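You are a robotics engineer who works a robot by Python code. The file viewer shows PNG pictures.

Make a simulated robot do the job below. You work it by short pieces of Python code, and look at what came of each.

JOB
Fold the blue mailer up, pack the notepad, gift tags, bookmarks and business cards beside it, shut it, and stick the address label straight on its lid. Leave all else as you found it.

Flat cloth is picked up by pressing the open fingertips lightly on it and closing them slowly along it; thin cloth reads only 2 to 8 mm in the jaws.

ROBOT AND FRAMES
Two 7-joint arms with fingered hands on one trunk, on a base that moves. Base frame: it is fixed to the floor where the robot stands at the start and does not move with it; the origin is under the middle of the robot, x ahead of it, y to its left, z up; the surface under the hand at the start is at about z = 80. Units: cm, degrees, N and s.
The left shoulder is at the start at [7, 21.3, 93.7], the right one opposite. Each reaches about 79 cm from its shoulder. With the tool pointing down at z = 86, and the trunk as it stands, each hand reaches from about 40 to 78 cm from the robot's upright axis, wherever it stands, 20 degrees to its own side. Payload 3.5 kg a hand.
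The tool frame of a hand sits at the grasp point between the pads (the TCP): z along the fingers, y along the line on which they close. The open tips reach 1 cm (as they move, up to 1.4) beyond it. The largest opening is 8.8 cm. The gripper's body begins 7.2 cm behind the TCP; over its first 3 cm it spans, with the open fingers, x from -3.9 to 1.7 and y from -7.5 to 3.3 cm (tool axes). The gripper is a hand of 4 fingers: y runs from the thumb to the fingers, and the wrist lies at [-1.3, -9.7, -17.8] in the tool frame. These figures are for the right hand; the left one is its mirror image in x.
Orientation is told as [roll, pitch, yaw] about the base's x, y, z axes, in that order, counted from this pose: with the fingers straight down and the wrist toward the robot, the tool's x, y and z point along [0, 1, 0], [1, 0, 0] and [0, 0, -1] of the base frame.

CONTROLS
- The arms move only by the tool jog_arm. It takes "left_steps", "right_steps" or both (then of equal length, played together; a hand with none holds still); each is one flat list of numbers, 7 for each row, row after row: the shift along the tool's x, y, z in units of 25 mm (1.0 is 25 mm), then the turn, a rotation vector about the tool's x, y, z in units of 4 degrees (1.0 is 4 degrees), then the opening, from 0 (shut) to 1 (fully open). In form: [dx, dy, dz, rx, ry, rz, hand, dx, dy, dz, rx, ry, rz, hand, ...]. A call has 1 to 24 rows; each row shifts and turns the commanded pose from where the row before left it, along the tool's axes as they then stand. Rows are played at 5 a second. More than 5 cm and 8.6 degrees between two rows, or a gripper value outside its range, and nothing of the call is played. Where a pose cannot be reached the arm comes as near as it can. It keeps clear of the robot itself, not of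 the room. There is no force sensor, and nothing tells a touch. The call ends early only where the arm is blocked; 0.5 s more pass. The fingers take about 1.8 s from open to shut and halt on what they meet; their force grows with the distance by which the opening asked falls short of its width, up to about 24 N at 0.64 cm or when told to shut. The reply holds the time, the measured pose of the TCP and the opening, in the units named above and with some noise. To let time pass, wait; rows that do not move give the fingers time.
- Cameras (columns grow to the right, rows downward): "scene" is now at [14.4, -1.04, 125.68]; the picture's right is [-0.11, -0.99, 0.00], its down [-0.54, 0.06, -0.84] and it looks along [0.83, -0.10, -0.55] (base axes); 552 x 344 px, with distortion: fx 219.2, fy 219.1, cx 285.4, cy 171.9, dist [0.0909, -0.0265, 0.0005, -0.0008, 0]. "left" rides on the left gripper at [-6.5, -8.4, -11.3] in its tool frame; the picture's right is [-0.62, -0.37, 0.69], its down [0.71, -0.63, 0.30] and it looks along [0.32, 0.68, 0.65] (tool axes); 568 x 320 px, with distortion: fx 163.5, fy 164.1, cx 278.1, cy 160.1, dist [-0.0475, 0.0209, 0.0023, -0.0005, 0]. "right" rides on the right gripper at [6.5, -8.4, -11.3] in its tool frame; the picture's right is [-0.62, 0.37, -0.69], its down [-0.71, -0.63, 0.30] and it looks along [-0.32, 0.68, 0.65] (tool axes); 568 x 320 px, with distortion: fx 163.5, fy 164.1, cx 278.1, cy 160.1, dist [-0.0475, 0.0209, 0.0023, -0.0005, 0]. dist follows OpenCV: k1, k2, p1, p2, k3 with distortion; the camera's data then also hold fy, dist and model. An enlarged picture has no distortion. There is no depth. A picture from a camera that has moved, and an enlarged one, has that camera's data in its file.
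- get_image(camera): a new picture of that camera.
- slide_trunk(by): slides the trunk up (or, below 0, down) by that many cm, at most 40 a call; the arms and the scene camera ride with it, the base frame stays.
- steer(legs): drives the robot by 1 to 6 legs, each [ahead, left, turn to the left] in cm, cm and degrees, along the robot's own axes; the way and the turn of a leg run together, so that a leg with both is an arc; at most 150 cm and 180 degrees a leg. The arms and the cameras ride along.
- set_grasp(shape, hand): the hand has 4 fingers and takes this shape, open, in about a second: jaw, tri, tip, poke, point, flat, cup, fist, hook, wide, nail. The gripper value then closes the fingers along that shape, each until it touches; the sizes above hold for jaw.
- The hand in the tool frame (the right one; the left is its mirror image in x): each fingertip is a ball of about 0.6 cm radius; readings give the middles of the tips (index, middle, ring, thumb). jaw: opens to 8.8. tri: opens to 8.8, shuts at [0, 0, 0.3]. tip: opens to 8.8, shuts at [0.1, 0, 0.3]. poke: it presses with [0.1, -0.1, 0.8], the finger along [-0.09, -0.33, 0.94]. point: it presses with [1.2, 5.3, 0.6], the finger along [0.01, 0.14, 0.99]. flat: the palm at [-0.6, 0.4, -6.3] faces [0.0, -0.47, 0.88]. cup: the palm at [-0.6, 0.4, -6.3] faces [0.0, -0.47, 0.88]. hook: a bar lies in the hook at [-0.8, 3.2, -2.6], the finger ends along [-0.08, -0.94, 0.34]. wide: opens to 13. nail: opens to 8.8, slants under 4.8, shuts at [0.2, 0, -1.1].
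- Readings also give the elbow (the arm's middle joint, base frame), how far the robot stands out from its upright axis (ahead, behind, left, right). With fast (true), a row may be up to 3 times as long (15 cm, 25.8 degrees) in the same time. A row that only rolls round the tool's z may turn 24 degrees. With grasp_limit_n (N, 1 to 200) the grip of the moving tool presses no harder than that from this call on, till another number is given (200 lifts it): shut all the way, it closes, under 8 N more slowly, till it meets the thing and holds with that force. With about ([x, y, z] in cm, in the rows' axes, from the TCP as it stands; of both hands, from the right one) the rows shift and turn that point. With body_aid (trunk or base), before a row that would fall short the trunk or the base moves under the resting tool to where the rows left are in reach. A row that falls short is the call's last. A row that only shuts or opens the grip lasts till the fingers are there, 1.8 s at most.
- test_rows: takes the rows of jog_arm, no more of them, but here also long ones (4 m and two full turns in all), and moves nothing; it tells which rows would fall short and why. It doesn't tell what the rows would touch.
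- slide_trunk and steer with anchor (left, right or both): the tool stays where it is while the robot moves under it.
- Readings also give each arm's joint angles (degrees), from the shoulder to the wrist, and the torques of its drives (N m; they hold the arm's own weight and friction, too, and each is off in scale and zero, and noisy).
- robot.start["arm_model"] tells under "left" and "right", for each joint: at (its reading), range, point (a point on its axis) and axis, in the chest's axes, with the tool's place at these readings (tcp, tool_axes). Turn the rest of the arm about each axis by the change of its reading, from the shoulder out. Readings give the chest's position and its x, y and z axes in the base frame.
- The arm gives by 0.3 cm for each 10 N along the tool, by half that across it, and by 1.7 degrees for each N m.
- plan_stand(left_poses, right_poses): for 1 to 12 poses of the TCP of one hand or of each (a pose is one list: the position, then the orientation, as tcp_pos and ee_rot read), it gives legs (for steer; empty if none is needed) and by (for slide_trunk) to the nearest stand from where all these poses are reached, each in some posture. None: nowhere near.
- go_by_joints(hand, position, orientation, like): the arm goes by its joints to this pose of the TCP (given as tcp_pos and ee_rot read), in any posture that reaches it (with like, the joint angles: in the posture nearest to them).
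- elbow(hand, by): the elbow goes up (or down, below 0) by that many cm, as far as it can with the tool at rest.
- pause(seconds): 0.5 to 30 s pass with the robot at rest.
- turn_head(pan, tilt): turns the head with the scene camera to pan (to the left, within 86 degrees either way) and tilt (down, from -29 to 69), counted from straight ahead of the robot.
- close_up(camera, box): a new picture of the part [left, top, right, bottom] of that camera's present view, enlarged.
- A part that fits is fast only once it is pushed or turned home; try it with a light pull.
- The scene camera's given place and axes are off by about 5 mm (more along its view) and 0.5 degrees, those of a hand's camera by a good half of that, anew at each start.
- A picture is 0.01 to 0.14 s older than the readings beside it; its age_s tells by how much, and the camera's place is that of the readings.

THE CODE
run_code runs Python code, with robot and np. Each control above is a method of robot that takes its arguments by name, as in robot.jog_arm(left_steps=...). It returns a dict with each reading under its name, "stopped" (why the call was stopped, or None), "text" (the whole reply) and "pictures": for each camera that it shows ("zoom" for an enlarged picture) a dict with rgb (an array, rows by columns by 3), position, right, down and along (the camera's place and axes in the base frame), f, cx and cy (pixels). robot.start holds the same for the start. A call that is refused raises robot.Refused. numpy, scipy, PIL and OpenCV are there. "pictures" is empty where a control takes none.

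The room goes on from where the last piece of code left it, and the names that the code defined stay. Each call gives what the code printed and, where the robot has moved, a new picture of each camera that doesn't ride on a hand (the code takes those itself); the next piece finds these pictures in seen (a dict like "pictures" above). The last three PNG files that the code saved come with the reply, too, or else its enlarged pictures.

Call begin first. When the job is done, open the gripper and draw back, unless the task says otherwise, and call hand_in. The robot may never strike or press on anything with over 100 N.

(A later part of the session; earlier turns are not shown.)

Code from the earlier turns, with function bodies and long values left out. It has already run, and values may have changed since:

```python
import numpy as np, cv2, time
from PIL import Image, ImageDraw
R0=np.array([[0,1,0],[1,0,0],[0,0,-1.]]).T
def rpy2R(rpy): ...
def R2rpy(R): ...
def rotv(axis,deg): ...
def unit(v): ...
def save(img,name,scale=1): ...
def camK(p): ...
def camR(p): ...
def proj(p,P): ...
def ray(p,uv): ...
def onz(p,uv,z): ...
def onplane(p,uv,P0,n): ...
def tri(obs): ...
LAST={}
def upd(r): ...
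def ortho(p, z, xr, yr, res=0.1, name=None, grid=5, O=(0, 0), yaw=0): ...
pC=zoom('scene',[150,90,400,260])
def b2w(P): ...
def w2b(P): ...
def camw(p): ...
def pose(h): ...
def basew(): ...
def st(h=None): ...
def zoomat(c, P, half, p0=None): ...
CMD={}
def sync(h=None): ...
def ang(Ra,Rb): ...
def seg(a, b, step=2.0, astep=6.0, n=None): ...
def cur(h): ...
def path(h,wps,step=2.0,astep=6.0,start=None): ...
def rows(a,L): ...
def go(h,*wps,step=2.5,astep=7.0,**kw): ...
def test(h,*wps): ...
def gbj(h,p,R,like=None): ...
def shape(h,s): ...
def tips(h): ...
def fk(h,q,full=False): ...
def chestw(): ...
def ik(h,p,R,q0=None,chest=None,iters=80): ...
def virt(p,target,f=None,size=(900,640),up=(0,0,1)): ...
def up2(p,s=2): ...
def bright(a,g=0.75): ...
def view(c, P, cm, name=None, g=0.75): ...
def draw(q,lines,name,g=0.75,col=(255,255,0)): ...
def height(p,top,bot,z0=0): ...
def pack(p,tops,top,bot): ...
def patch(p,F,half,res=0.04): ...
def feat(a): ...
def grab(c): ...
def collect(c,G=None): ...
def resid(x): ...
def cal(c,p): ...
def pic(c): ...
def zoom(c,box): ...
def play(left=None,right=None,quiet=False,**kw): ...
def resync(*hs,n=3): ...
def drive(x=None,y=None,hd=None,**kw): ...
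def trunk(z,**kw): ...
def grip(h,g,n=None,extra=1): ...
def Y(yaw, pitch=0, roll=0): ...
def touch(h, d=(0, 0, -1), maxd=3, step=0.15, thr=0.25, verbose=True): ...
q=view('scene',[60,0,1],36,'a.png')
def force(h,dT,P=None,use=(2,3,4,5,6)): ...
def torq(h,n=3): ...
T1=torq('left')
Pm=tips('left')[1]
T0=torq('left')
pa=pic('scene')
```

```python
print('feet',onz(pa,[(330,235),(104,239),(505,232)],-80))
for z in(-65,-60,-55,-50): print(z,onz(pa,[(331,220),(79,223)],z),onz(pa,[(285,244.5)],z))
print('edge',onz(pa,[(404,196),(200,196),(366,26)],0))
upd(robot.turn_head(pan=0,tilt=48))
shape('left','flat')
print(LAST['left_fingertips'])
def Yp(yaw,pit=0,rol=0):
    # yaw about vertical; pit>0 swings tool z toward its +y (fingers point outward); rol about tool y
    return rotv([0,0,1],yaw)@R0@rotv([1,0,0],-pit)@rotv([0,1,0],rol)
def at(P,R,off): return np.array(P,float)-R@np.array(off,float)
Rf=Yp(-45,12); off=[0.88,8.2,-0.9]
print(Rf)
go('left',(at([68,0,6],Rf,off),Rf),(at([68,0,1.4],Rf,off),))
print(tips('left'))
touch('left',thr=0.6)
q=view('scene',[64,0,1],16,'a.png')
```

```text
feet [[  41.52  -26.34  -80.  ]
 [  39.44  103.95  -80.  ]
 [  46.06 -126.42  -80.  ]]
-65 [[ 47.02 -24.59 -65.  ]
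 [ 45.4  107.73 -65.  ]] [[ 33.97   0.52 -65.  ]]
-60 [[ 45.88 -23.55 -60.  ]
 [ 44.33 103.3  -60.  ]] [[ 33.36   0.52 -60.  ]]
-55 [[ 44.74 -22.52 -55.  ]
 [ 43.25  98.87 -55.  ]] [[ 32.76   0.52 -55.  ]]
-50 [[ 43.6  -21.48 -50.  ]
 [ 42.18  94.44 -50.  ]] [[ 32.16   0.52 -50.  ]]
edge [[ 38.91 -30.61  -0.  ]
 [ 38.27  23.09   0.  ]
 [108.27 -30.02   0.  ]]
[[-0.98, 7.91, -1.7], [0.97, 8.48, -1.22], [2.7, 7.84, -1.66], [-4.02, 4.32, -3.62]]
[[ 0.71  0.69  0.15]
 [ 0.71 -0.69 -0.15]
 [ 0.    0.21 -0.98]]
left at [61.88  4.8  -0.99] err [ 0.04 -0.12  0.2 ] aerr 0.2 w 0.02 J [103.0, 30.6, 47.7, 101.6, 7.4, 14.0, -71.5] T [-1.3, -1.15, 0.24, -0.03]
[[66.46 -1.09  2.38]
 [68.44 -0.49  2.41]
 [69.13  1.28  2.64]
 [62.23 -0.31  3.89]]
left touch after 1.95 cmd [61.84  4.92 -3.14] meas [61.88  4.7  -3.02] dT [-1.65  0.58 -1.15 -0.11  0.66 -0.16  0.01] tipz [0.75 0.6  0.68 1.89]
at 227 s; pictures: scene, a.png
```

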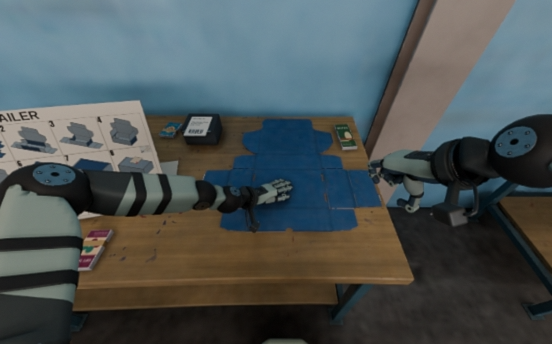

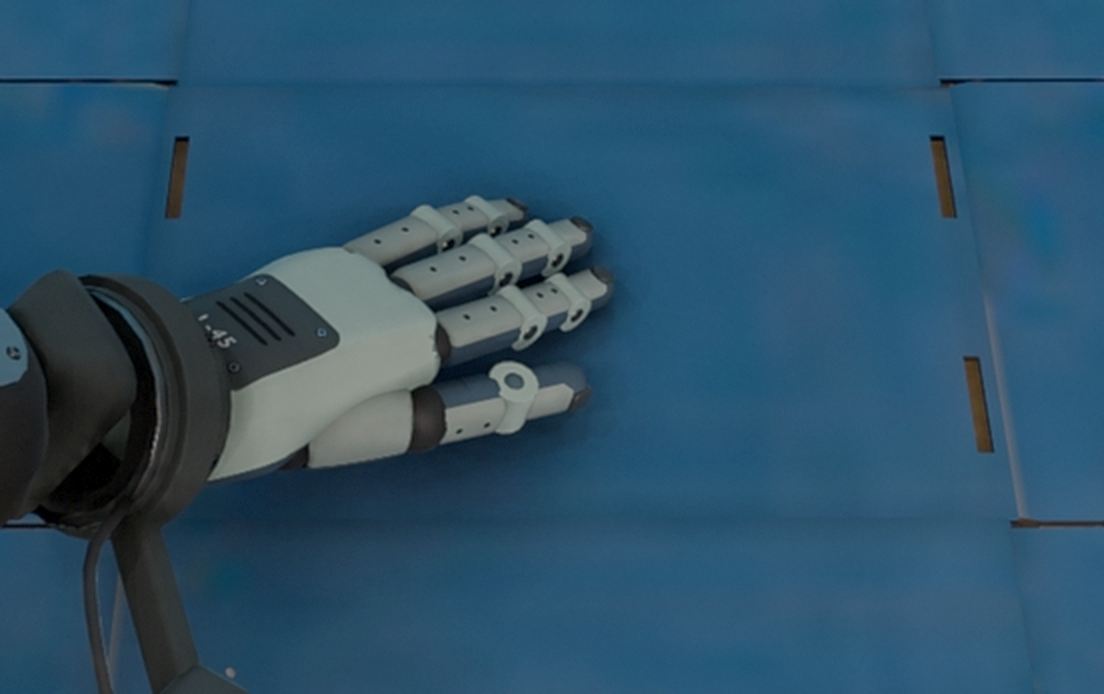

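```python
p=CMD['left'][0].copy()
go('left',(p+[0,0,-0.6],),step=0.3); Ta=torq('left',1)
go('left',(p+[-4,0,-0.6],),step=0.4); Tb=np.array(LAST['left_joint torques'])
print(tips('left'),Ta,Tb)
q=view('scene',[62,0,1],36); ortho(q,0.2,(35,100),(-35,35),0.07,'b.png')
```

```text
left at [61.95  4.59 -3.26] err [ 0.11 -0.32  0.48] aerr 1.5 w 0.02 J [99.7, 30.5, 47.4, 100.1, 3.6, 15.2, -74.3] T [-1.23, 0.78, -0.05, -0.1]
left at [58.15  4.73 -3.03] err [ 0.31 -0.19  0.71] aerr 1.6 w 8.06 J [101.1, 33.4, 45.8, 109.7, 2.8, 22.5, -74.9] T [1.26, 1.4, -1.11, -0.08]
[[62.62 -1.11  0.85]
 [64.75 -0.47  0.74]
 [65.43  1.37  0.81]
 [58.43 -0.3   1.94]] [10.43 -0.83  2.44 -1.29  0.9  -0.14  0.06] [ 8.65 -1.09  1.54  1.26  1.4  -1.11 -0.08]
at 231 s; pictures: scene, b.png
```

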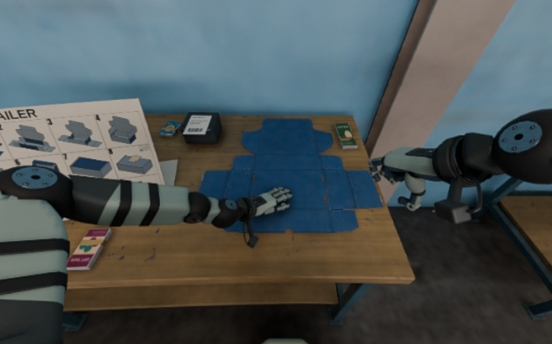

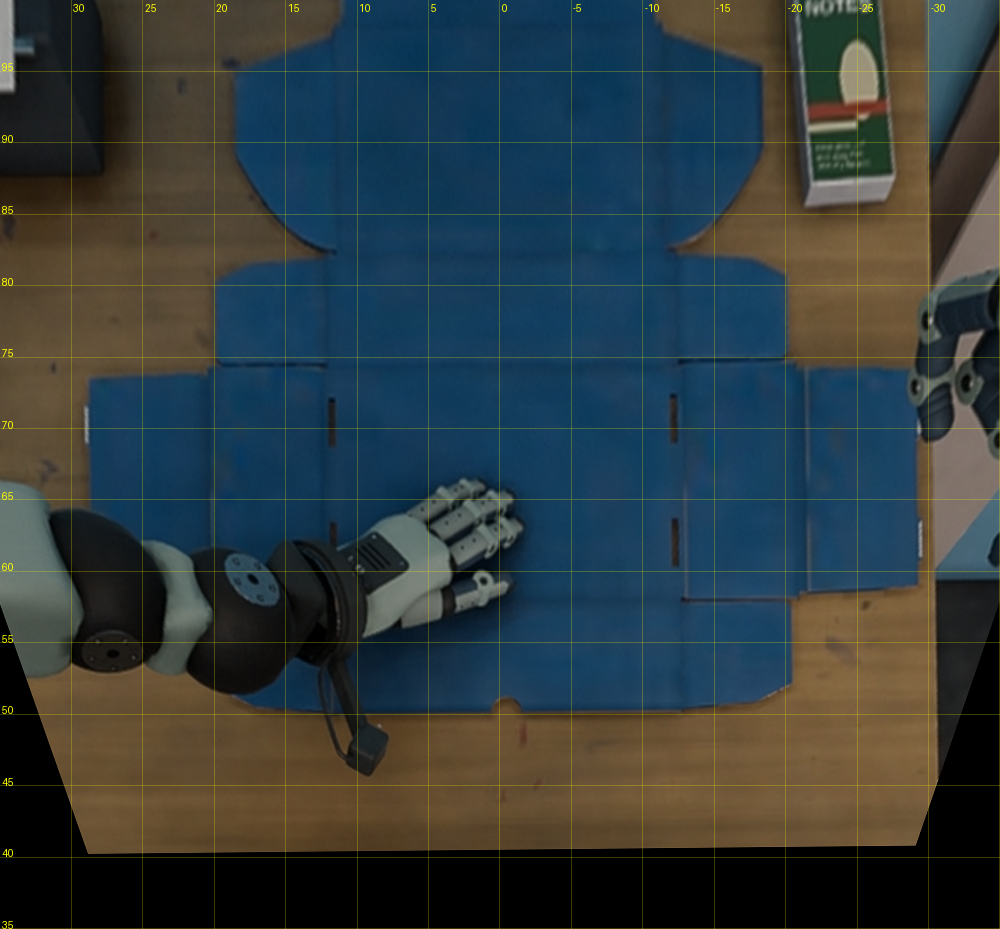

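```python
p=CMD['left'][0].copy()
go('left',(p+[0,0,8],))
shape('left','jaw')
go('left',([58,14,14],Y(-70)))
drive(x=11.5,y=0,hd=0)
go('left',([69.5,5,4],Y(-80)),([69.5,5,1.8],))
touch('left',thr=0.5)
THN=np.array([0.1,-2.42,-0.38])  # thumb nail edge in the tool frame (right hand, nail 0.48)
Rn=Yp(0,5)
go('right',([48,-12,12],Y(10)),(at([48.8,-7,3],Rn,THN),Rn))
go('right',(at([48.8,-7,0.9],Rn,THN),),step=1)
touch('right',thr=0.2,step=0.1)
print(LAST['right_fingertips'])
q=view('right',[50,-7,0.3],5,'a.png'); q=view('scene',[55,-3,0.3],18,'b.png')
```

```text
left at [57.72  4.68  4.38] err [-0.12 -0.23  0.12] aerr 0.1 w 0.0 J [113.2, 35.5, 49.7, 115.7, 15.2, 17.6, -65.0] T [-2.03, -0.96, 0.13, 0.07]
left at [57.73 13.93 14.36] err [-0.27 -0.07  0.36] aerr 0.5 w 8.01 J [132.6, 40.2, 44.3, 101.7, 26.0, -31.6, -84.7] T [-2.93, -0.76, 0.11, 0.07]
base [11.51  0.16 -0.3 ] None
left at [69.68  4.78  1.72] err [ 0.18 -0.22 -0.08] aerr 0.4 w 8.01 J [106.6, 17.3, 44.5, 70.9, 13.1, -35.8, -90.6] T [-3.5, -0.88, 0.05, 0.02]
left touch after 0.75 cmd [69.5   5.    1.05] meas [69.54  5.06  1.3 ] dT [-2.21  0.57 -1.17  0.59  0.64  0.24  0.02] tipz [1.16 1.02 1.3  1.16]
NOTE ['right hand out of reach, approached as far as the arm can: row 3 (row 3: joint 4 at its end (1 is at the shoulder); short by 1.0 cm and 1.0 degrees)']
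right cmd [51.24 -7.1   2.83] meas [ 49.   -15.79  19.36]
Traceback (most recent call last):
  File "code32", line 11, in <module>
    go('right',([48,-12,12],Y(10)),(at([48.8,-7,3],Rn,THN),Rn))
    ~~^^^^^^^^^^^^^^^^^^^^^^^^^^^^^^^^^^^^^^^^^^^^^^^^^^^^^^^^^
RuntimeError: STOP chunk 0: None ['right hand out of reach, approached as far as the arm can: row 3 (row 3: joint 4 at its end (1 is at the shoulder); short by 1.0 cm and 1.0 degrees)']
at 249 s; pictures: scene
```

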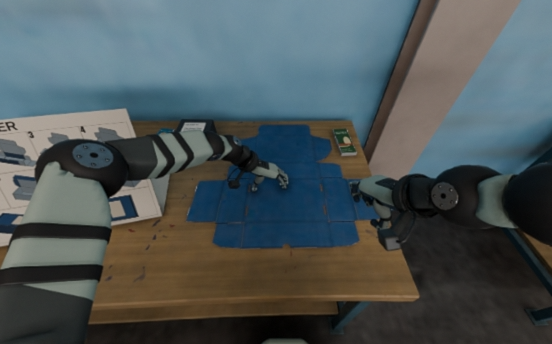

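```python
def wd(h,p,R,chest=None):
    c,C=chestw() if chest is None else (np.array(chest,float),np.eye(3)); sg=1 if h=='left' else -1
    return float(np.linalg.norm(np.array(p)+R@np.array([1.3*sg,-9.7,-17.8])-(c+C@np.array([6.81,21.3*sg,0]))))
go('left',([69.5,5,4],))
trunk(35)
go('left',([69,5,4],Y(-70)),([69,5,1.8],))
touch('left',thr=0.5)
print(wd('left',*pose('left')),wd('right',at([48.8,-7,3],Rn,THN),Rn))
go('right',([52,-10,12],Y(10)),(at([48.8,-7,3],Rn,THN),Rn))
go('right',(at([48.8,-7,0.9],Rn,THN),),step=1)
touch('right',thr=0.2,step=0.1)
print(LAST['right_fingertips'])
q=view('right',[50,-7,0.3],5,'a.png'); q=view('scene',[55,-3,0.3],18,'b.png')
```

```text
left at [69.57  4.97  3.99] err [ 0.07 -0.03 -0.01] aerr 0.3 w 8.0 J [109.5, 17.9, 44.4, 72.2, 13.6, -37.1, -89.4] T [-3.75, -0.79, -0.11, 0.07]
left at [69.1   5.01  1.99] err [0.1  0.01 0.19] aerr 0.3 w 8.0 J [99.3, 19.1, 45.5, 74.3, 11.8, -21.4, -87.3] T [-2.52, -0.78, -0.07, 0.03]
left touch after 0.90 cmd [69.   5.   0.9] meas [69.12  4.86  1.18] dT [-2.46  0.03 -0.79  0.73  0.56  0.03 -0.03] tipz [1.07 0.89 1.24 1.01]
50.84037155356419 29.182536337290102
NOTE ['right hand out of reach, approached as far as the arm can: row 2 (row 2: joint 4 at its end (1 is at the shoulder); short by 2.3 cm and 2.0 degrees)']
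right cmd [51.24 -7.1   2.83] meas [ 49.72 -15.08  24.44]
Traceback (most recent call last):
  File "code33", line 10, in <module>
    go('right',([52,-10,12],Y(10)),(at([48.8,-7,3],Rn,THN),Rn))
    ~~^^^^^^^^^^^^^^^^^^^^^^^^^^^^^^^^^^^^^^^^^^^^^^^^^^^^^^^^^
RuntimeError: STOP chunk 0: None ['right hand out of reach, approached as far as the arm can: row 2 (row 2: joint 4 at its end (1 is at the shoulder); short by 2.3 cm and 2.0 degrees)']
at 266 s; pictures: scene
```

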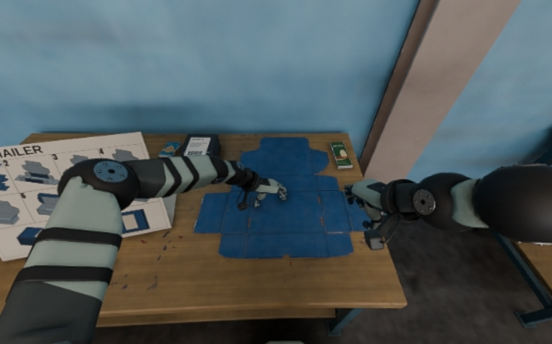

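```python
print(wd('right',*pose('right')))
go('right',([56,-15,24],),([56,-12,10],Y(10)),(at([48.8,-7,3],Rn,THN),Rn))
go('right',(at([48.8,-7,0.9],Rn,THN),),step=1)
touch('right',thr=0.2,step=0.1)
print(LAST['right_fingertips'])
q=view('right',[50,-7,0.3],5,'a.png'); q=view('scene',[55,-3,0.3],18,'b.png')
```

```text
23.574411658411382
right at [51.53 -6.96  2.85] err [0.28 0.14 0.02] aerr 0.4 w 4.32 J [105.8, -1.1, 48.9, 128.9, 75.4, 45.2, 43.5] T [-0.25, 0.36, 0.25, 0.04]
right at [51.54 -7.03  0.81] err [0.3  0.07 0.08] aerr 0.5 w 4.32 J [104.7, -4.6, 44.0, 126.2, 70.7, 47.0, 43.6] T [-0.26, 0.32, 0.27, 0.01]
right touch after 1.30 cmd [51.24 -7.1  -0.57] meas [51.41 -6.96 -0.29] dT [-2.11 -0.1  -1.69  0.17 -0.06 -0.28 -0.01] tipz [1.02 3.66 4.33 0.72]
[[-0.01, 2.72, -1.09], [-0.7, -0.31, -3.99], [-2.15, -0.51, -4.67], [-0.04, -2.86, -1.25]]
at 289 s; pictures: scene, a.png, b.png
```

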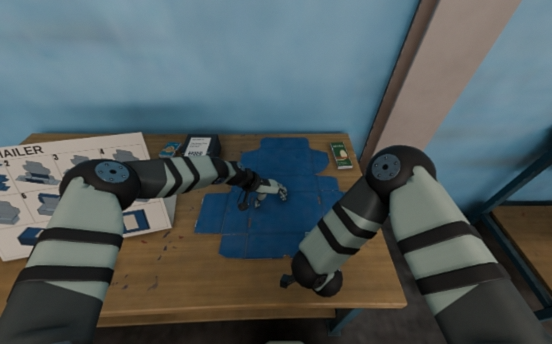

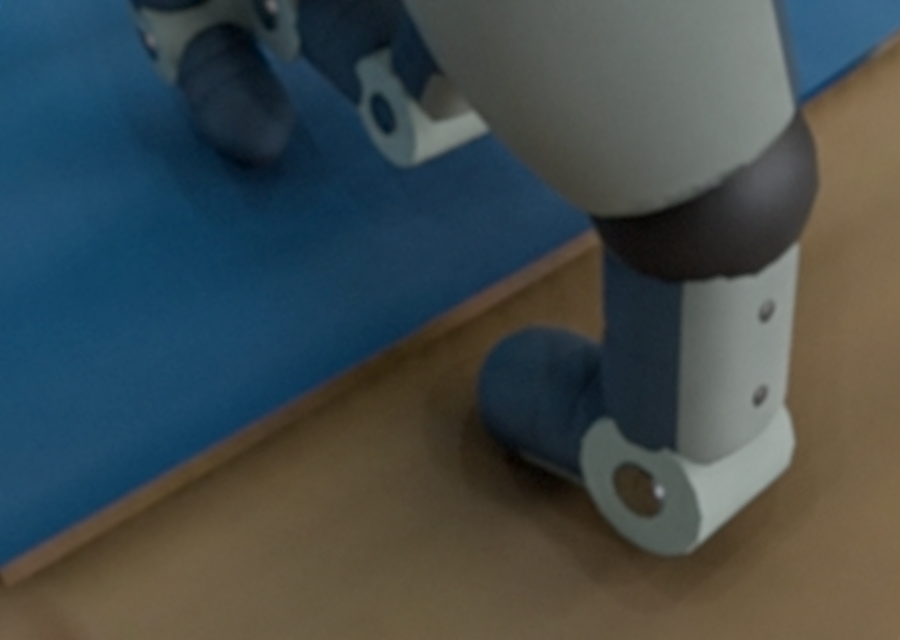

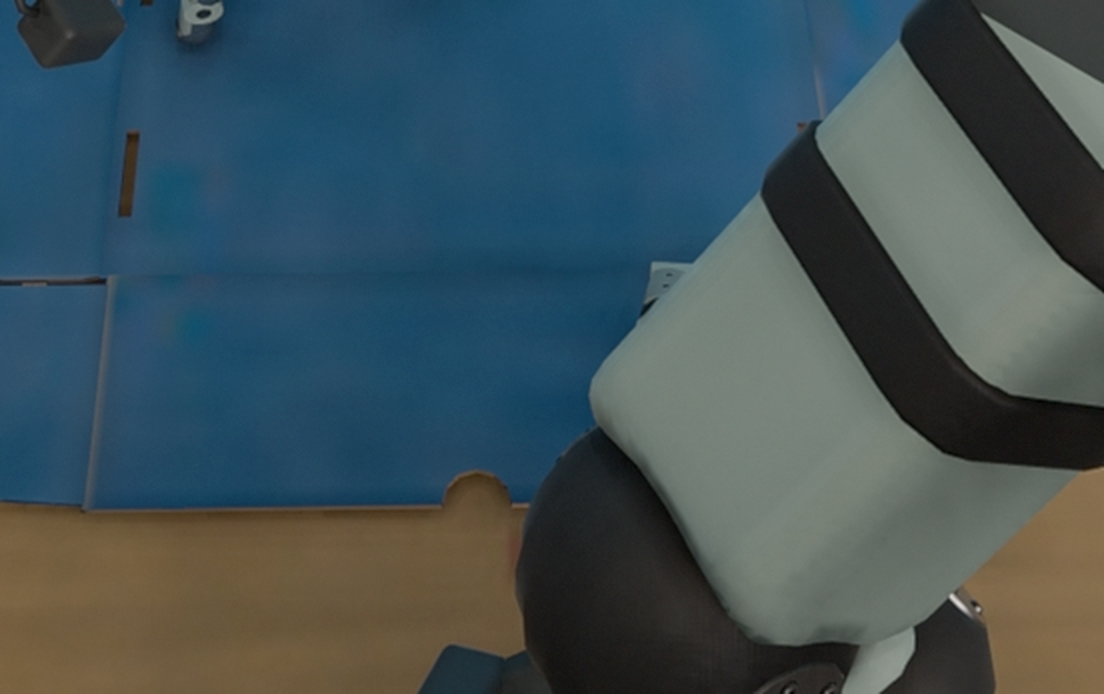

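```python
def mosaic(qs,name,cols=2,g=0.75,w=560):
    ims=[np.array(Image.fromarray(bright(q['rgb'] if isinstance(q,dict) else q,g)).resize((w,int(w*0.68)),Image.LANCZOS)) for q in qs]
    while len(ims)%cols: ims.append(np.zeros_like(ims[0]))
    save(np.vstack([np.hstack(ims[i:i+cols]) for i in range(0,len(ims),cols)]),name)
p0=CMD['right'][0].copy()+[0,0,0.1]; qs=[]
for dx in (0.6,1.0,1.4,1.8):
    go('right',(p0+[dx,0,0],),step=0.2); print(tips('right')[[0,3]],LAST['right_fingertips'][3])
    qs.append(view('right',[50,-7,0.3],3.5))
mosaic(qs,'a.png')
```

```text
right at [51.74 -7.06 -0.21] err [-0.11  0.04  0.26] aerr 0.5 w 4.35 J [103.3, -3.9, 42.8, 124.2, 68.1, 47.9, 40.3] T [-1.07, 0.07, 0.26, 0.05]
[[54.36 -7.07  1.09]
 [48.87 -6.92  0.74]] [0.14, -2.78, -1.17]
right at [52.16 -7.03 -0.23] err [-0.08  0.07  0.24] aerr 0.5 w 4.27 J [103.4, -3.5, 42.8, 123.6, 67.1, 47.8, 38.9] T [-1.13, 0.31, -0.02, -0.1]
[[54.79 -7.04  1.07]
 [49.36 -7.05  0.61]] [-0.02, -2.73, -1.06]
right at [52.62 -7.   -0.22] err [-0.03  0.1   0.25] aerr 0.4 w 4.22 J [103.7, -2.9, 42.8, 122.9, 65.9, 47.5, 37.0] T [-1.29, 0.24, 0.17, 0.02]
[[55.24 -7.01  1.08]
 [49.72 -6.98  0.66]] [0.02, -2.82, -1.11]
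right at [52.92 -7.12 -0.25] err [-0.13 -0.02  0.22] aerr 0.5 w 4.22 J [103.9, -2.1, 42.5, 122.3, 64.2, 47.3, 34.8] T [-2.46, 0.29, 0.45, 0.06]
[[55.54 -7.12  1.05]
 [50.11 -7.02  0.64]] [0.1, -2.73, -1.11]
at 302 s; pictures: scene, a.png
```

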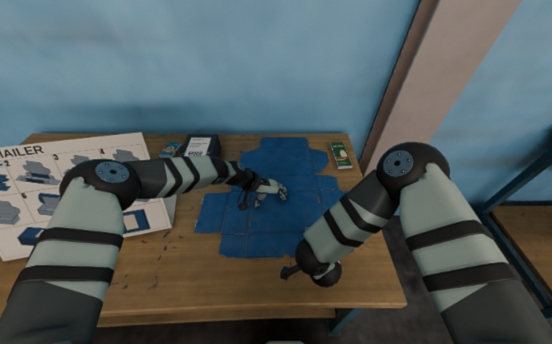

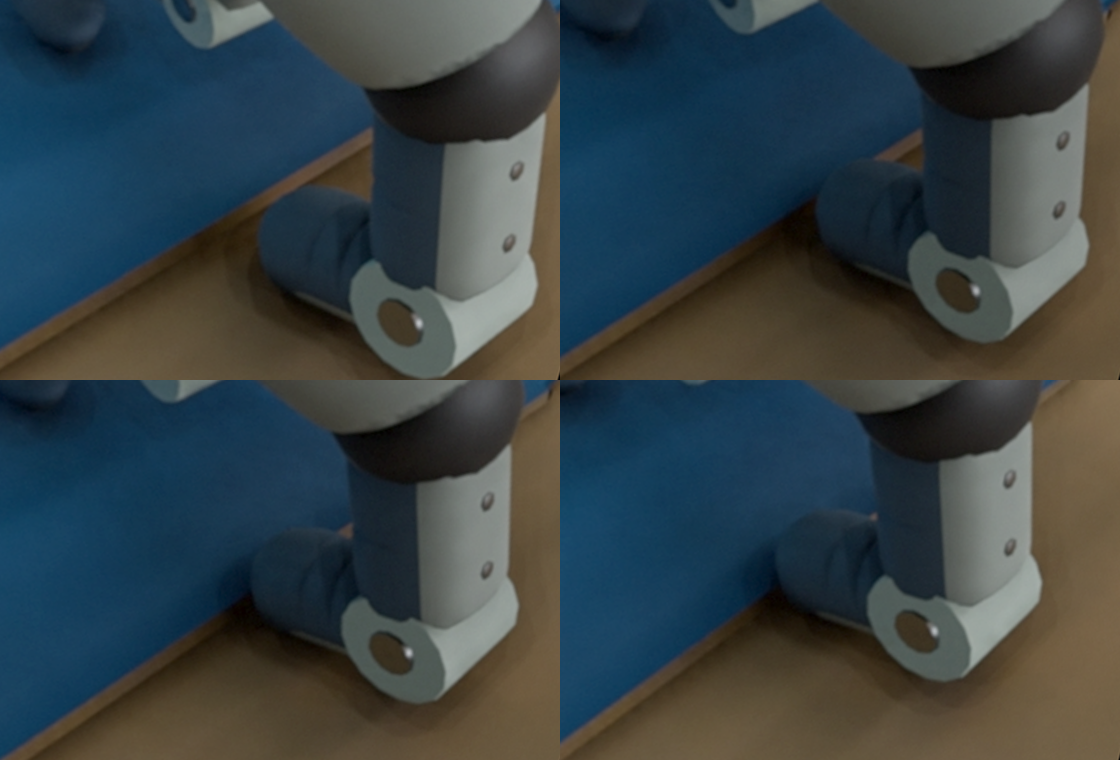

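```python
p1=CMD['right'][0].copy(); qs=[]
for d in ([0.15,0,0.0],[0.25,0,0.4],[0.35,0,0.9],[0.55,0,1.6]):
    go('right',(p1+d,),step=0.15); print(tips('right')[[0,3]],LAST['right_fingertips'][3])
    qs.append(view('right',[50.5,-7,0.6],3.5))
mosaic(qs,'a.png')
q=view('left',[50.5,-5,0.6],8,'b.png')
```

```text
right at [53.17 -7.08 -0.32] err [-0.03  0.02  0.15] aerr 0.5 w 4.21 J [104.0, -1.8, 42.4, 122.0, 63.7, 47.3, 33.9] T [-1.62, 0.08, 0.13, 0.01]
[[55.79 -7.08  0.98]
 [50.3  -7.1   0.51]] [-0.02, -2.79, -1.06]
right at [53.31 -7.05 -0.06] err [0.02 0.05 0.01] aerr 0.4 w 4.25 J [104.4, -1.9, 42.5, 122.3, 64.1, 47.2, 34.6] T [-1.41, 0.51, 0.54, 0.19]
[[55.93 -7.07  1.25]
 [50.37 -6.97  0.71]] [0.06, -2.87, -1.01]
right at [53.65 -6.93  0.36] err [ 0.26  0.17 -0.07] aerr 0.4 w 4.25 J [105.2, -1.7, 43.0, 122.5, 64.0, 46.6, 34.3] T [-0.04, 0.36, 0.22, 0.12]
[[56.27 -6.95  1.67]
 [50.86 -6.84  1.24]] [0.07, -2.71, -1.11]
right at [53.64 -7.09  1.14] err [0.05 0.01 0.01] aerr 0.4 w 4.31 J [106.7, -1.0, 43.6, 123.3, 63.9, 45.5, 33.8] T [-0.2, 0.25, 0.19, 0.01]
[[56.26 -7.11  2.45]
 [50.74 -7.03  2.08]] [0.05, -2.81, -1.18]
at 318 s; pictures: scene, a.png, b.png
```

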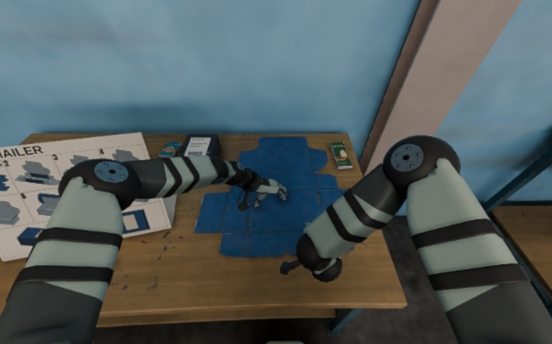

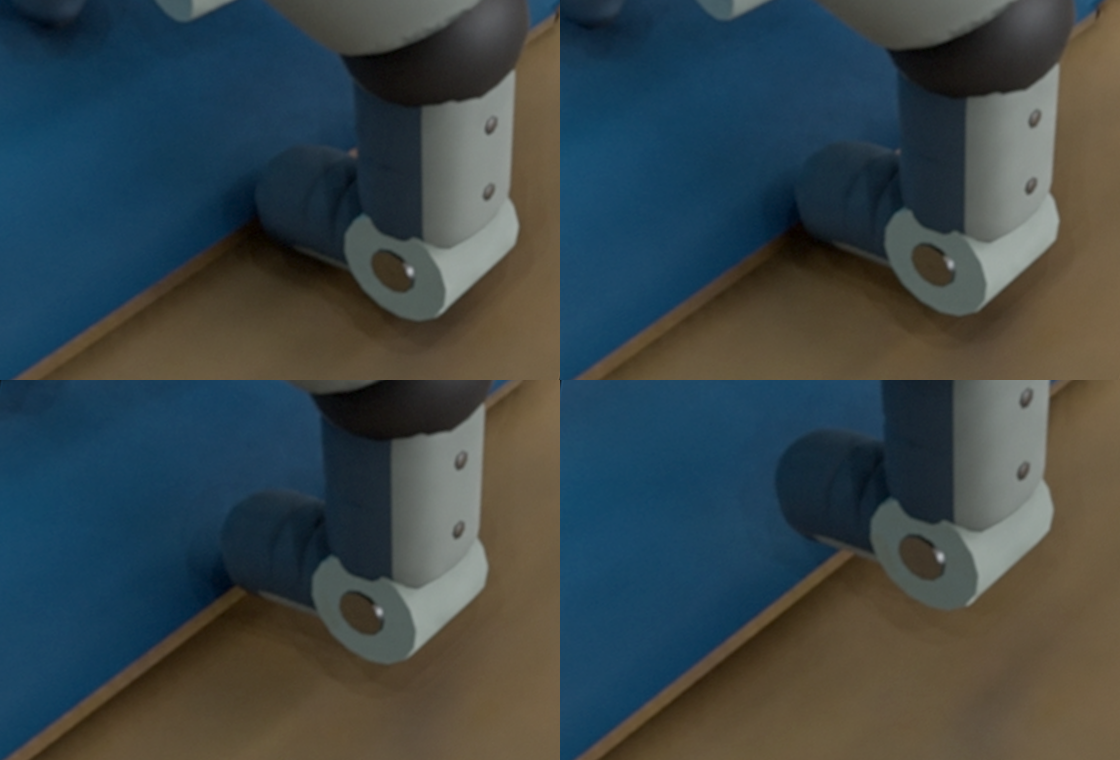

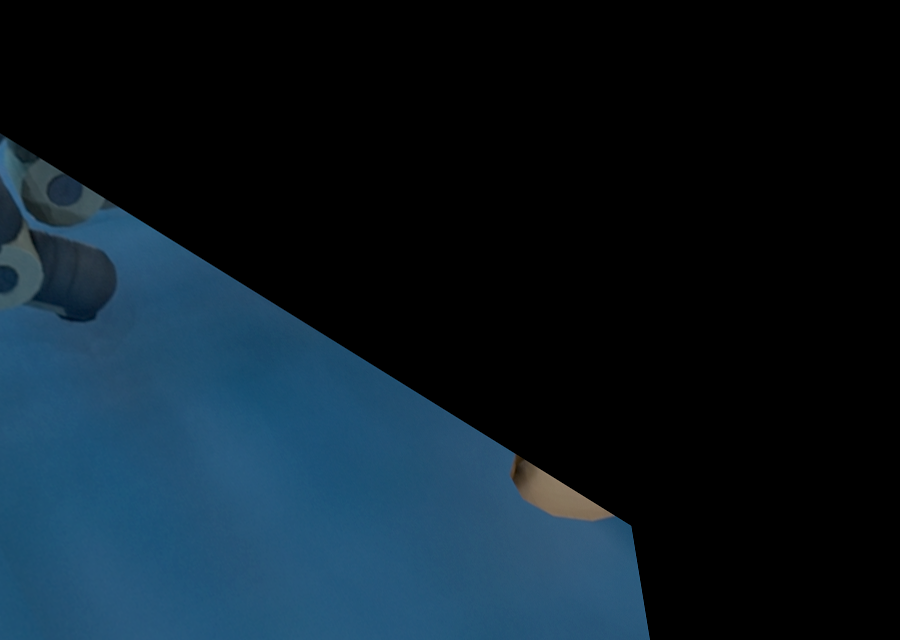

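```python
go('right',([55,-10,8],),([62,-25,8],Yp(0,-8)))
go('left',([69,5,6],))
shape('left','nail'); grip('left',0.48,extra=2)
go('left',([62,24.5,8],Yp(0,-8)))
print(LAST['left_fingertips'],LAST['right_fingertips'])
st()
q=view('scene',[66,0,0],36); ortho(q,0.2,(35,100),(-35,35),0.07,'a.png')
q=pic('left'); ortho(q,0.2,(60,90),(10,40),0.04,'b.png')
q=pic('right'); ortho(q,0.2,(60,90),(-40,-10),0.04,'c.png')
```

```text
right at [ 62.26 -25.18   8.2 ] err [ 0.26 -0.18  0.2 ] aerr 0.2 w 4.31 J [124.1, 42.0, 36.4, 111.2, 40.8, 12.5, -28.8] T [-2.21, -0.18, 0.23, 0.13]
left at [69.23  5.    6.13] err [0.23 0.   0.13] aerr 0.4 w 7.96 J [104.9, 20.2, 45.4, 78.0, 13.4, -22.7, -84.9] T [-3.05, -0.8, -0.07, 0.04]
left w 4.19
left at [62.11 24.47  8.07] err [ 0.11 -0.03  0.07] aerr 0.8 w 4.15 J [121.2, 46.4, 42.0, 112.3, 44.8, 14.9, -30.6] T [-1.82, -0.32, 0.25, 0.03]
[[-0.04, 2.74, -0.98], [0.84, -0.28, -3.86], [2.1, -0.53, -4.66], [0.0, -2.75, -1.09]] [[-0.01, 2.72, -1.09], [-0.7, -0.31, -3.99], [-2.15, -0.51, -4.67], [0.05, -2.81, -1.18]]
left [62.11 24.47  8.07] [-0.5  7.5 -0.4] nail w 4.15 J [121.2, 46.4, 42.0, 112.3, 44.8, 14.9, -30.6] elb [39. 41. 44.]
right [ 62.29 -25.05   8.07] [-0.2  8.1 -0.1] nail w 4.31 J [124.2, 41.9, 36.4, 111.2, 40.9, 12.4, -28.7] elb [ 39. -40.  46.]
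t 330.1 base [11.51  0.16 -0.3 ] chest [12.   0.  34.8] stopped None
at 330 s; pictures: scene, a.png, b.png, c.png
```

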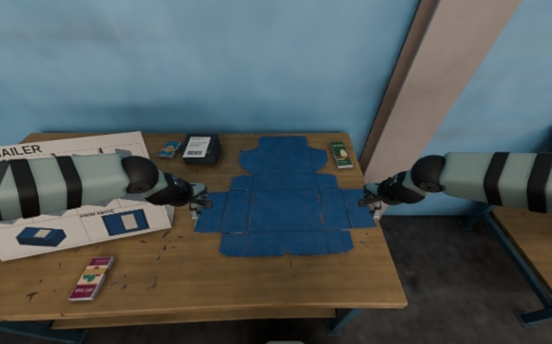

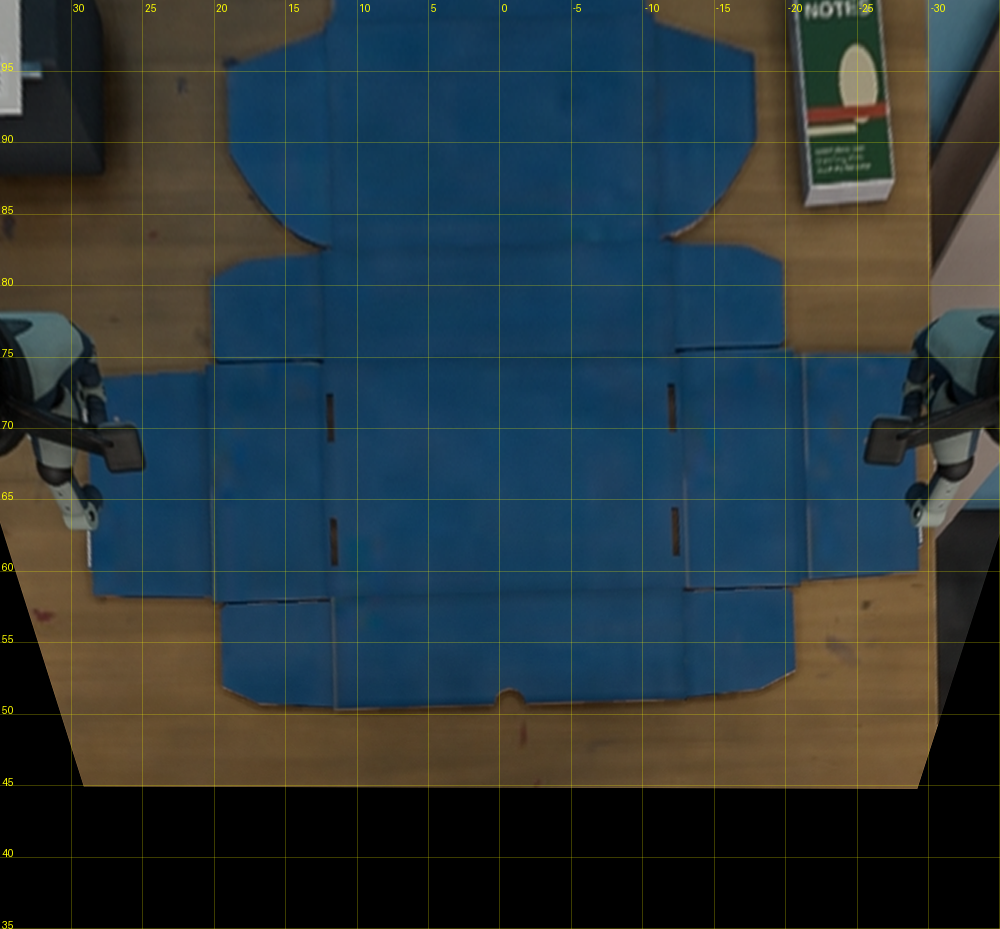

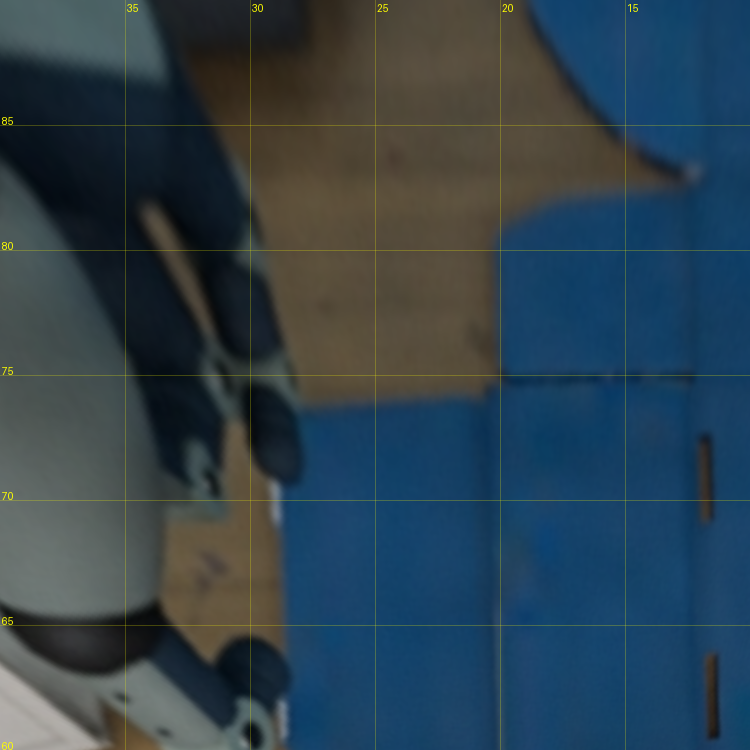

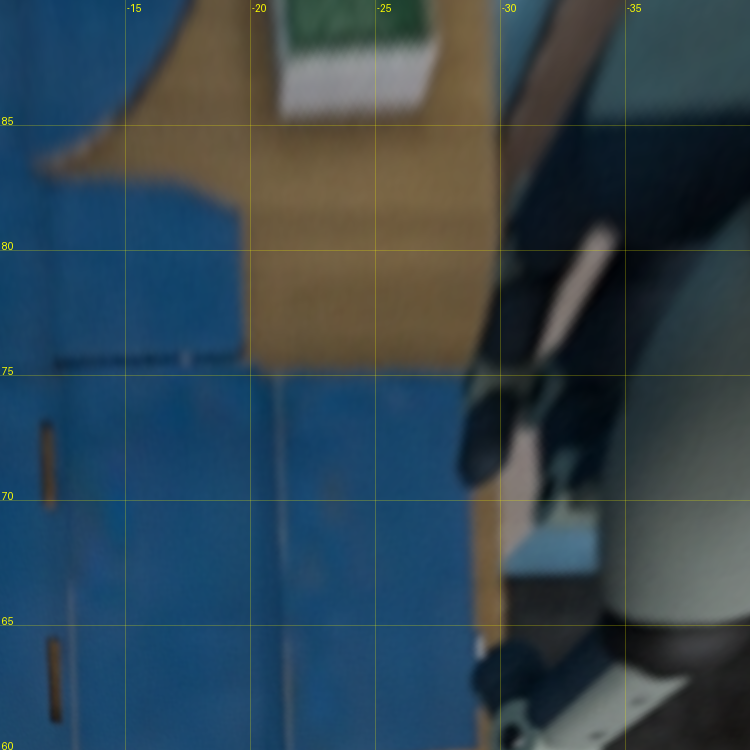

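```python
IXN=np.array([0,2.35,-0.42]); Rp=Yp(0,-8)
play(left=path('left',[(at([75.3,24.5,3],Rp,IXN),Rp),(at([75.3,24.5,0.6],Rp,IXN),)]),right=path('right',[(at([76.6,-25,3],Rp,IXN),Rp),(at([76.6,-25,0.6],Rp,IXN),)]))
touch('left',thr=0.25,step=0.1); touch('right',thr=0.25,step=0.1)
pl=CMD['left'][0].copy(); pr_=CMD['right'][0].copy()
play(left=seg(cur('left'),(pl+[-4,0,0],Rp,0.48),n=14),right=seg(cur('right'),(pr_+[-5.3,0,0],Rp,0.48),n=14))
print(tips('left')[0],tips('right')[0])
q=view('scene',[62,0,0],36); ortho(q,0.2,(35,100),(-35,35),0.07,'a.png')
mosaic([view(h,tips(h)[0],4) for h in('left','right')],'b.png')
```

```text
left at [73.13 24.4   0.6 ] err [ 0.21 -0.1   0.09] aerr 0.8 w 4.15 J [101.5, 30.7, 42.9, 76.2, 31.9, 3.7, -39.3] T [-2.65, -0.5, 0.33, 0.05]
right at [ 74.46 -25.15   0.47] err [ 0.25 -0.15 -0.04] aerr 0.2 w 4.31 J [101.8, 25.0, 37.0, 70.2, 28.3, -1.8, -36.1] T [-3.5, -0.3, 0.22, 0.1]
left touch after 0.70 cmd [72.91 24.5  -0.19] meas [73.13 24.29 -0.06] dT [-2.01  0.65 -0.94  1.2   0.24 -0.28  0.06] tipz [0.73 3.8  4.61 1.38]
right touch after 0.70 cmd [ 74.21 -25.    -0.19] meas [ 74.44 -24.98  -0.24] dT [-1.51  0.74 -0.8   1.64  0.11 -0.27 -0.06] tipz [0.47 3.76 4.46 1.31]
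left at [69.18 24.39  0.03] err [ 0.27 -0.11  0.22] aerr 0.8 w 4.29 J [104.3, 36.0, 42.1, 88.5, 32.4, 11.1, -37.5] T [-1.52, 0.09, -0.06, 0.01]
right at [ 68.95 -24.95  -0.06] err [0.04 0.05 0.13] aerr 0.2 w 4.26 J [106.2, 32.5, 37.7, 87.6, 30.4, 8.7, -34.8] T [-2.53, -0.15, 0.08, 0.11]
[72.09 24.39  0.75] [ 71.73 -24.96   0.51]
at 343 s; pictures: scene, a.png, b.png
```

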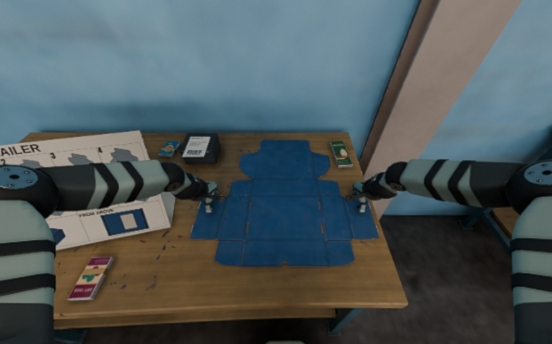

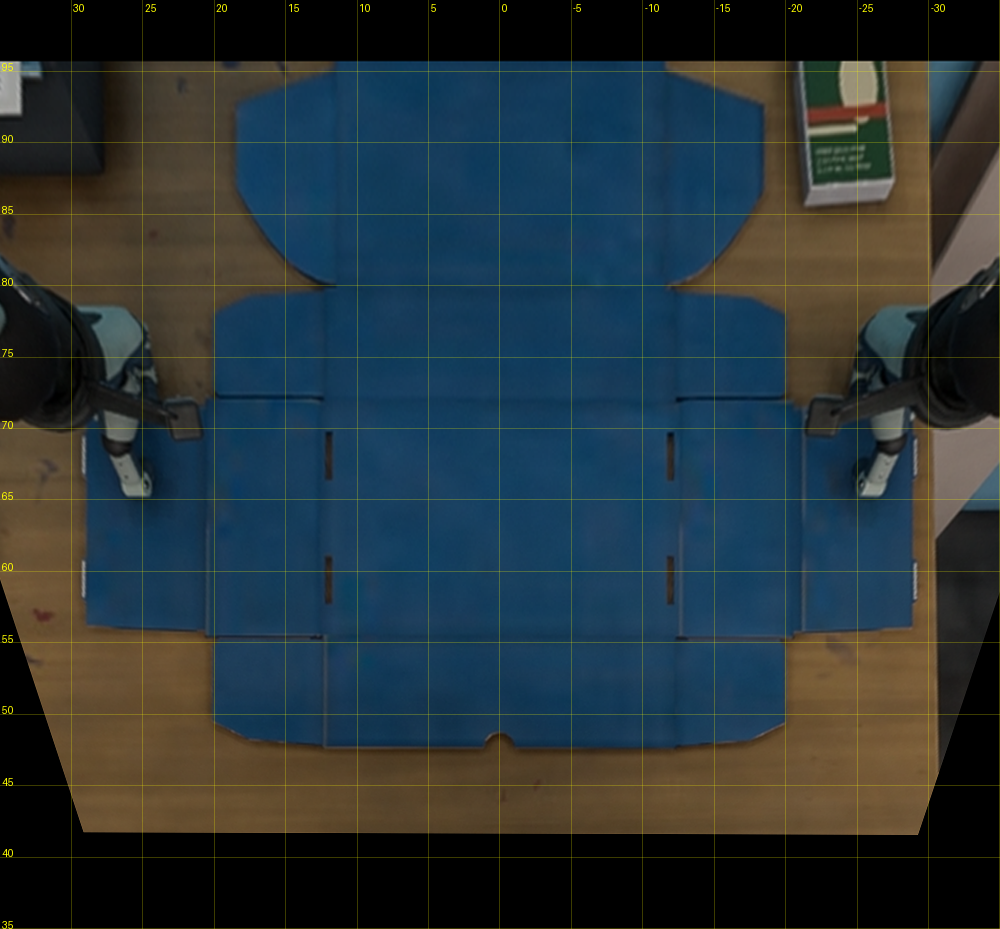

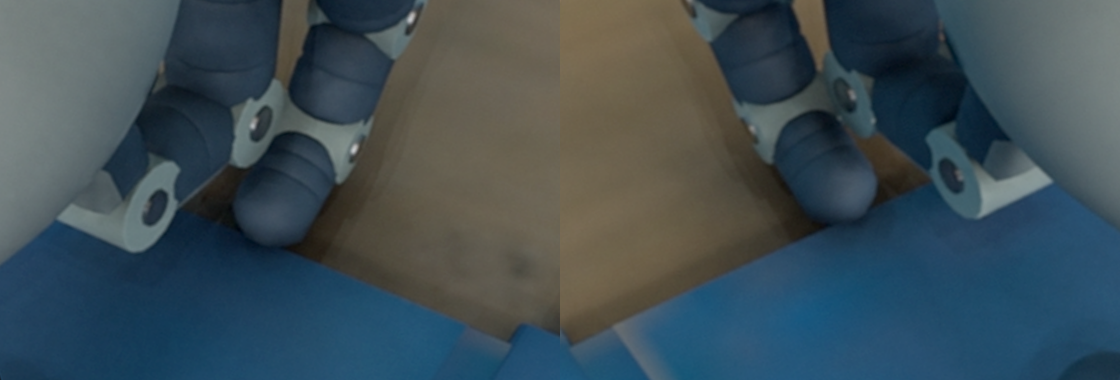

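```python
pl=CMD['left'][0].copy(); pr_=CMD['right'][0].copy()
play(left=seg(cur('left'),(pl+[-12.5,0,0],Rp,0.48),n=24),right=seg(cur('right'),(pr_+[-12.5,0,0],Rp,0.48),n=24))
pl=CMD['left'][0].copy(); pr_=CMD['right'][0].copy()
play(left=path('left',[(pl+[0.5,0,0],),(pl+[0.5,0,5],),(pl+[3,4,12],)]),right=path('right',[(pr_+[0.5,0,0],),(pr_+[0.5,0,5],),(pr_+[3,-4,12],)]))
upd(robot.turn_head(pan=0,tilt=55))
q=view('scene',[55,0,0],38); ortho(q,0.2,(30,95),(-35,35),0.07,'a.png')
```

```text
left at [56.46 24.37 -0.06] err [ 0.04 -0.13  0.13] aerr 0.6 w 4.18 J [109.3, 50.3, 38.5, 119.0, 35.9, 30.7, -33.7] T [-0.24, 0.28, -0.27, -0.08]
right at [ 56.41 -24.86  -0.12] err [-0.    0.14  0.07] aerr 0.1 w 4.31 J [113.0, 45.3, 32.2, 118.6, 32.2, 29.2, -31.0] T [-0.6, -0.06, -0.07, 0.07]
left at [59.31 28.36 11.91] err [-0.1  -0.14  0.1 ] aerr 0.6 w 4.17 J [130.8, 57.4, 41.1, 118.2, 51.6, 11.5, -35.6] T [-2.22, -0.56, 0.17, -0.01]
right at [ 59.54 -28.89  11.95] err [0.13 0.11 0.14] aerr 0.2 w 4.24 J [135.3, 51.5, 32.9, 117.2, 45.6, 9.1, -33.6] T [-2.8, -0.33, 0.24, 0.1]
at 352 s; pictures: scene, a.png
```

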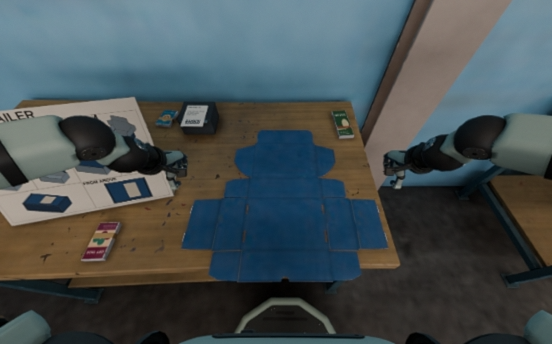

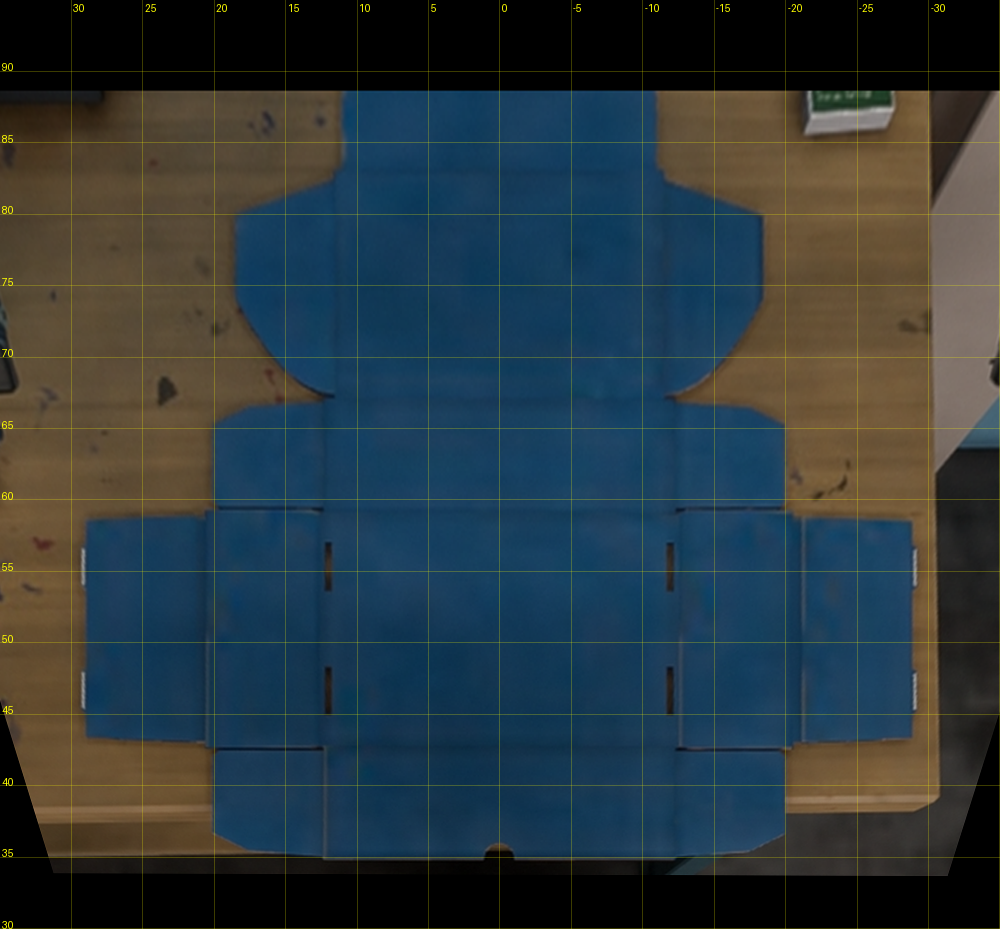

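```python
play(left=path('left',[([60,22,14],Y(-30))]),right=path('right',[([60,-22,14],Y(10))]))
drive(x=-2,y=0,hd=0)
upd(robot.turn_head(pan=0,tilt=50))
shape('left','jaw')
go('left',([54.5,6,5],Y(-70)),([54.5,6,1.8],))
touch('left',thr=0.7)
TH=np.array([0.05,-2.8,-1.1])
HX=42.7
def fw(th,r=6.5,y=-6,gap=0.75): 
    t=np.radians(th); return np.array([HX-r*np.cos(t)-gap*np.sin(t),y,0.15+r*np.sin(t)-gap*np.cos(t)])
Rh=Yp(0,27)
go('right',(at([33,-8,8],Rh,TH),Rh),(at([33,-6,-1.0],Rh,TH),),(at(fw(0,gap=1.2),Rh,TH),),step=1.5)
print(tips('right'))
q=view('right',[37,-6,0],7,'a.png')
```

```text
left at [60.05 22.06 13.91] err [ 0.05  0.06 -0.09] aerr 0.5 w 4.17 J [130.7, 58.9, 42.8, 120.4, 37.4, 5.4, -63.0] T [-2.24, -0.89, 0.13, 0.03]
right at [ 60.04 -21.93  13.99] err [ 0.04  0.07 -0.01] aerr 0.4 w 4.24 J [135.1, 46.8, 37.0, 124.5, 40.5, 16.9, -32.8] T [-2.67, -0.34, 0.17, 0.06]
base [-1.77 -0.13  0.2 ] None
left at [54.58  6.1   1.73] err [ 0.08  0.1  -0.07] aerr 0.1 w 8.0 J [99.2, 21.4, 46.4, 76.6, 13.1, -20.6, -89.2] T [-2.96, -0.92, -0.12, -0.03]
left touch after 1.05 cmd [54.5   6.    0.75] meas [54.5   6.2   1.34] dT [-3.68 -0.67 -2.    1.51  0.75  0.05 -0.09] tipz [1.07 1.09 1.35 1.18]
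NOTE ['right hand out of reach, approached as far as the arm can: row 10 (row 10: joint 4, 5 at its end (1 is at the shoulder); short by 1.4 cm and 2.0 degrees)']
right cmd [39.19 -6.05 -0.76] meas [ 39.55 -12.14   9.89]
Traceback (most recent call last):
  File "code40", line 13, in <module>
    go('right',(at([33,-8,8],Rh,TH),Rh),(at([33,-6,-1.0],Rh,TH),),(at(fw(0,gap=1.2),Rh,TH),),step=1.5)
    ~~^^^^^^^^^^^^^^^^^^^^^^^^^^^^^^^^^^^^^^^^^^^^^^^^^^^^^^^^^^^^^^^^^^^^^^^^^^^^^^^^^^^^^^^^^^^^^^^^
RuntimeError: STOP chunk 0: None ['right hand out of reach, approached as far as the arm can: row 10 (row 10: joint 4, 5 at its end (1 is at the shoulder); short by 1.4 cm and 2.0 degrees)']
at 373 s; pictures: scene
```

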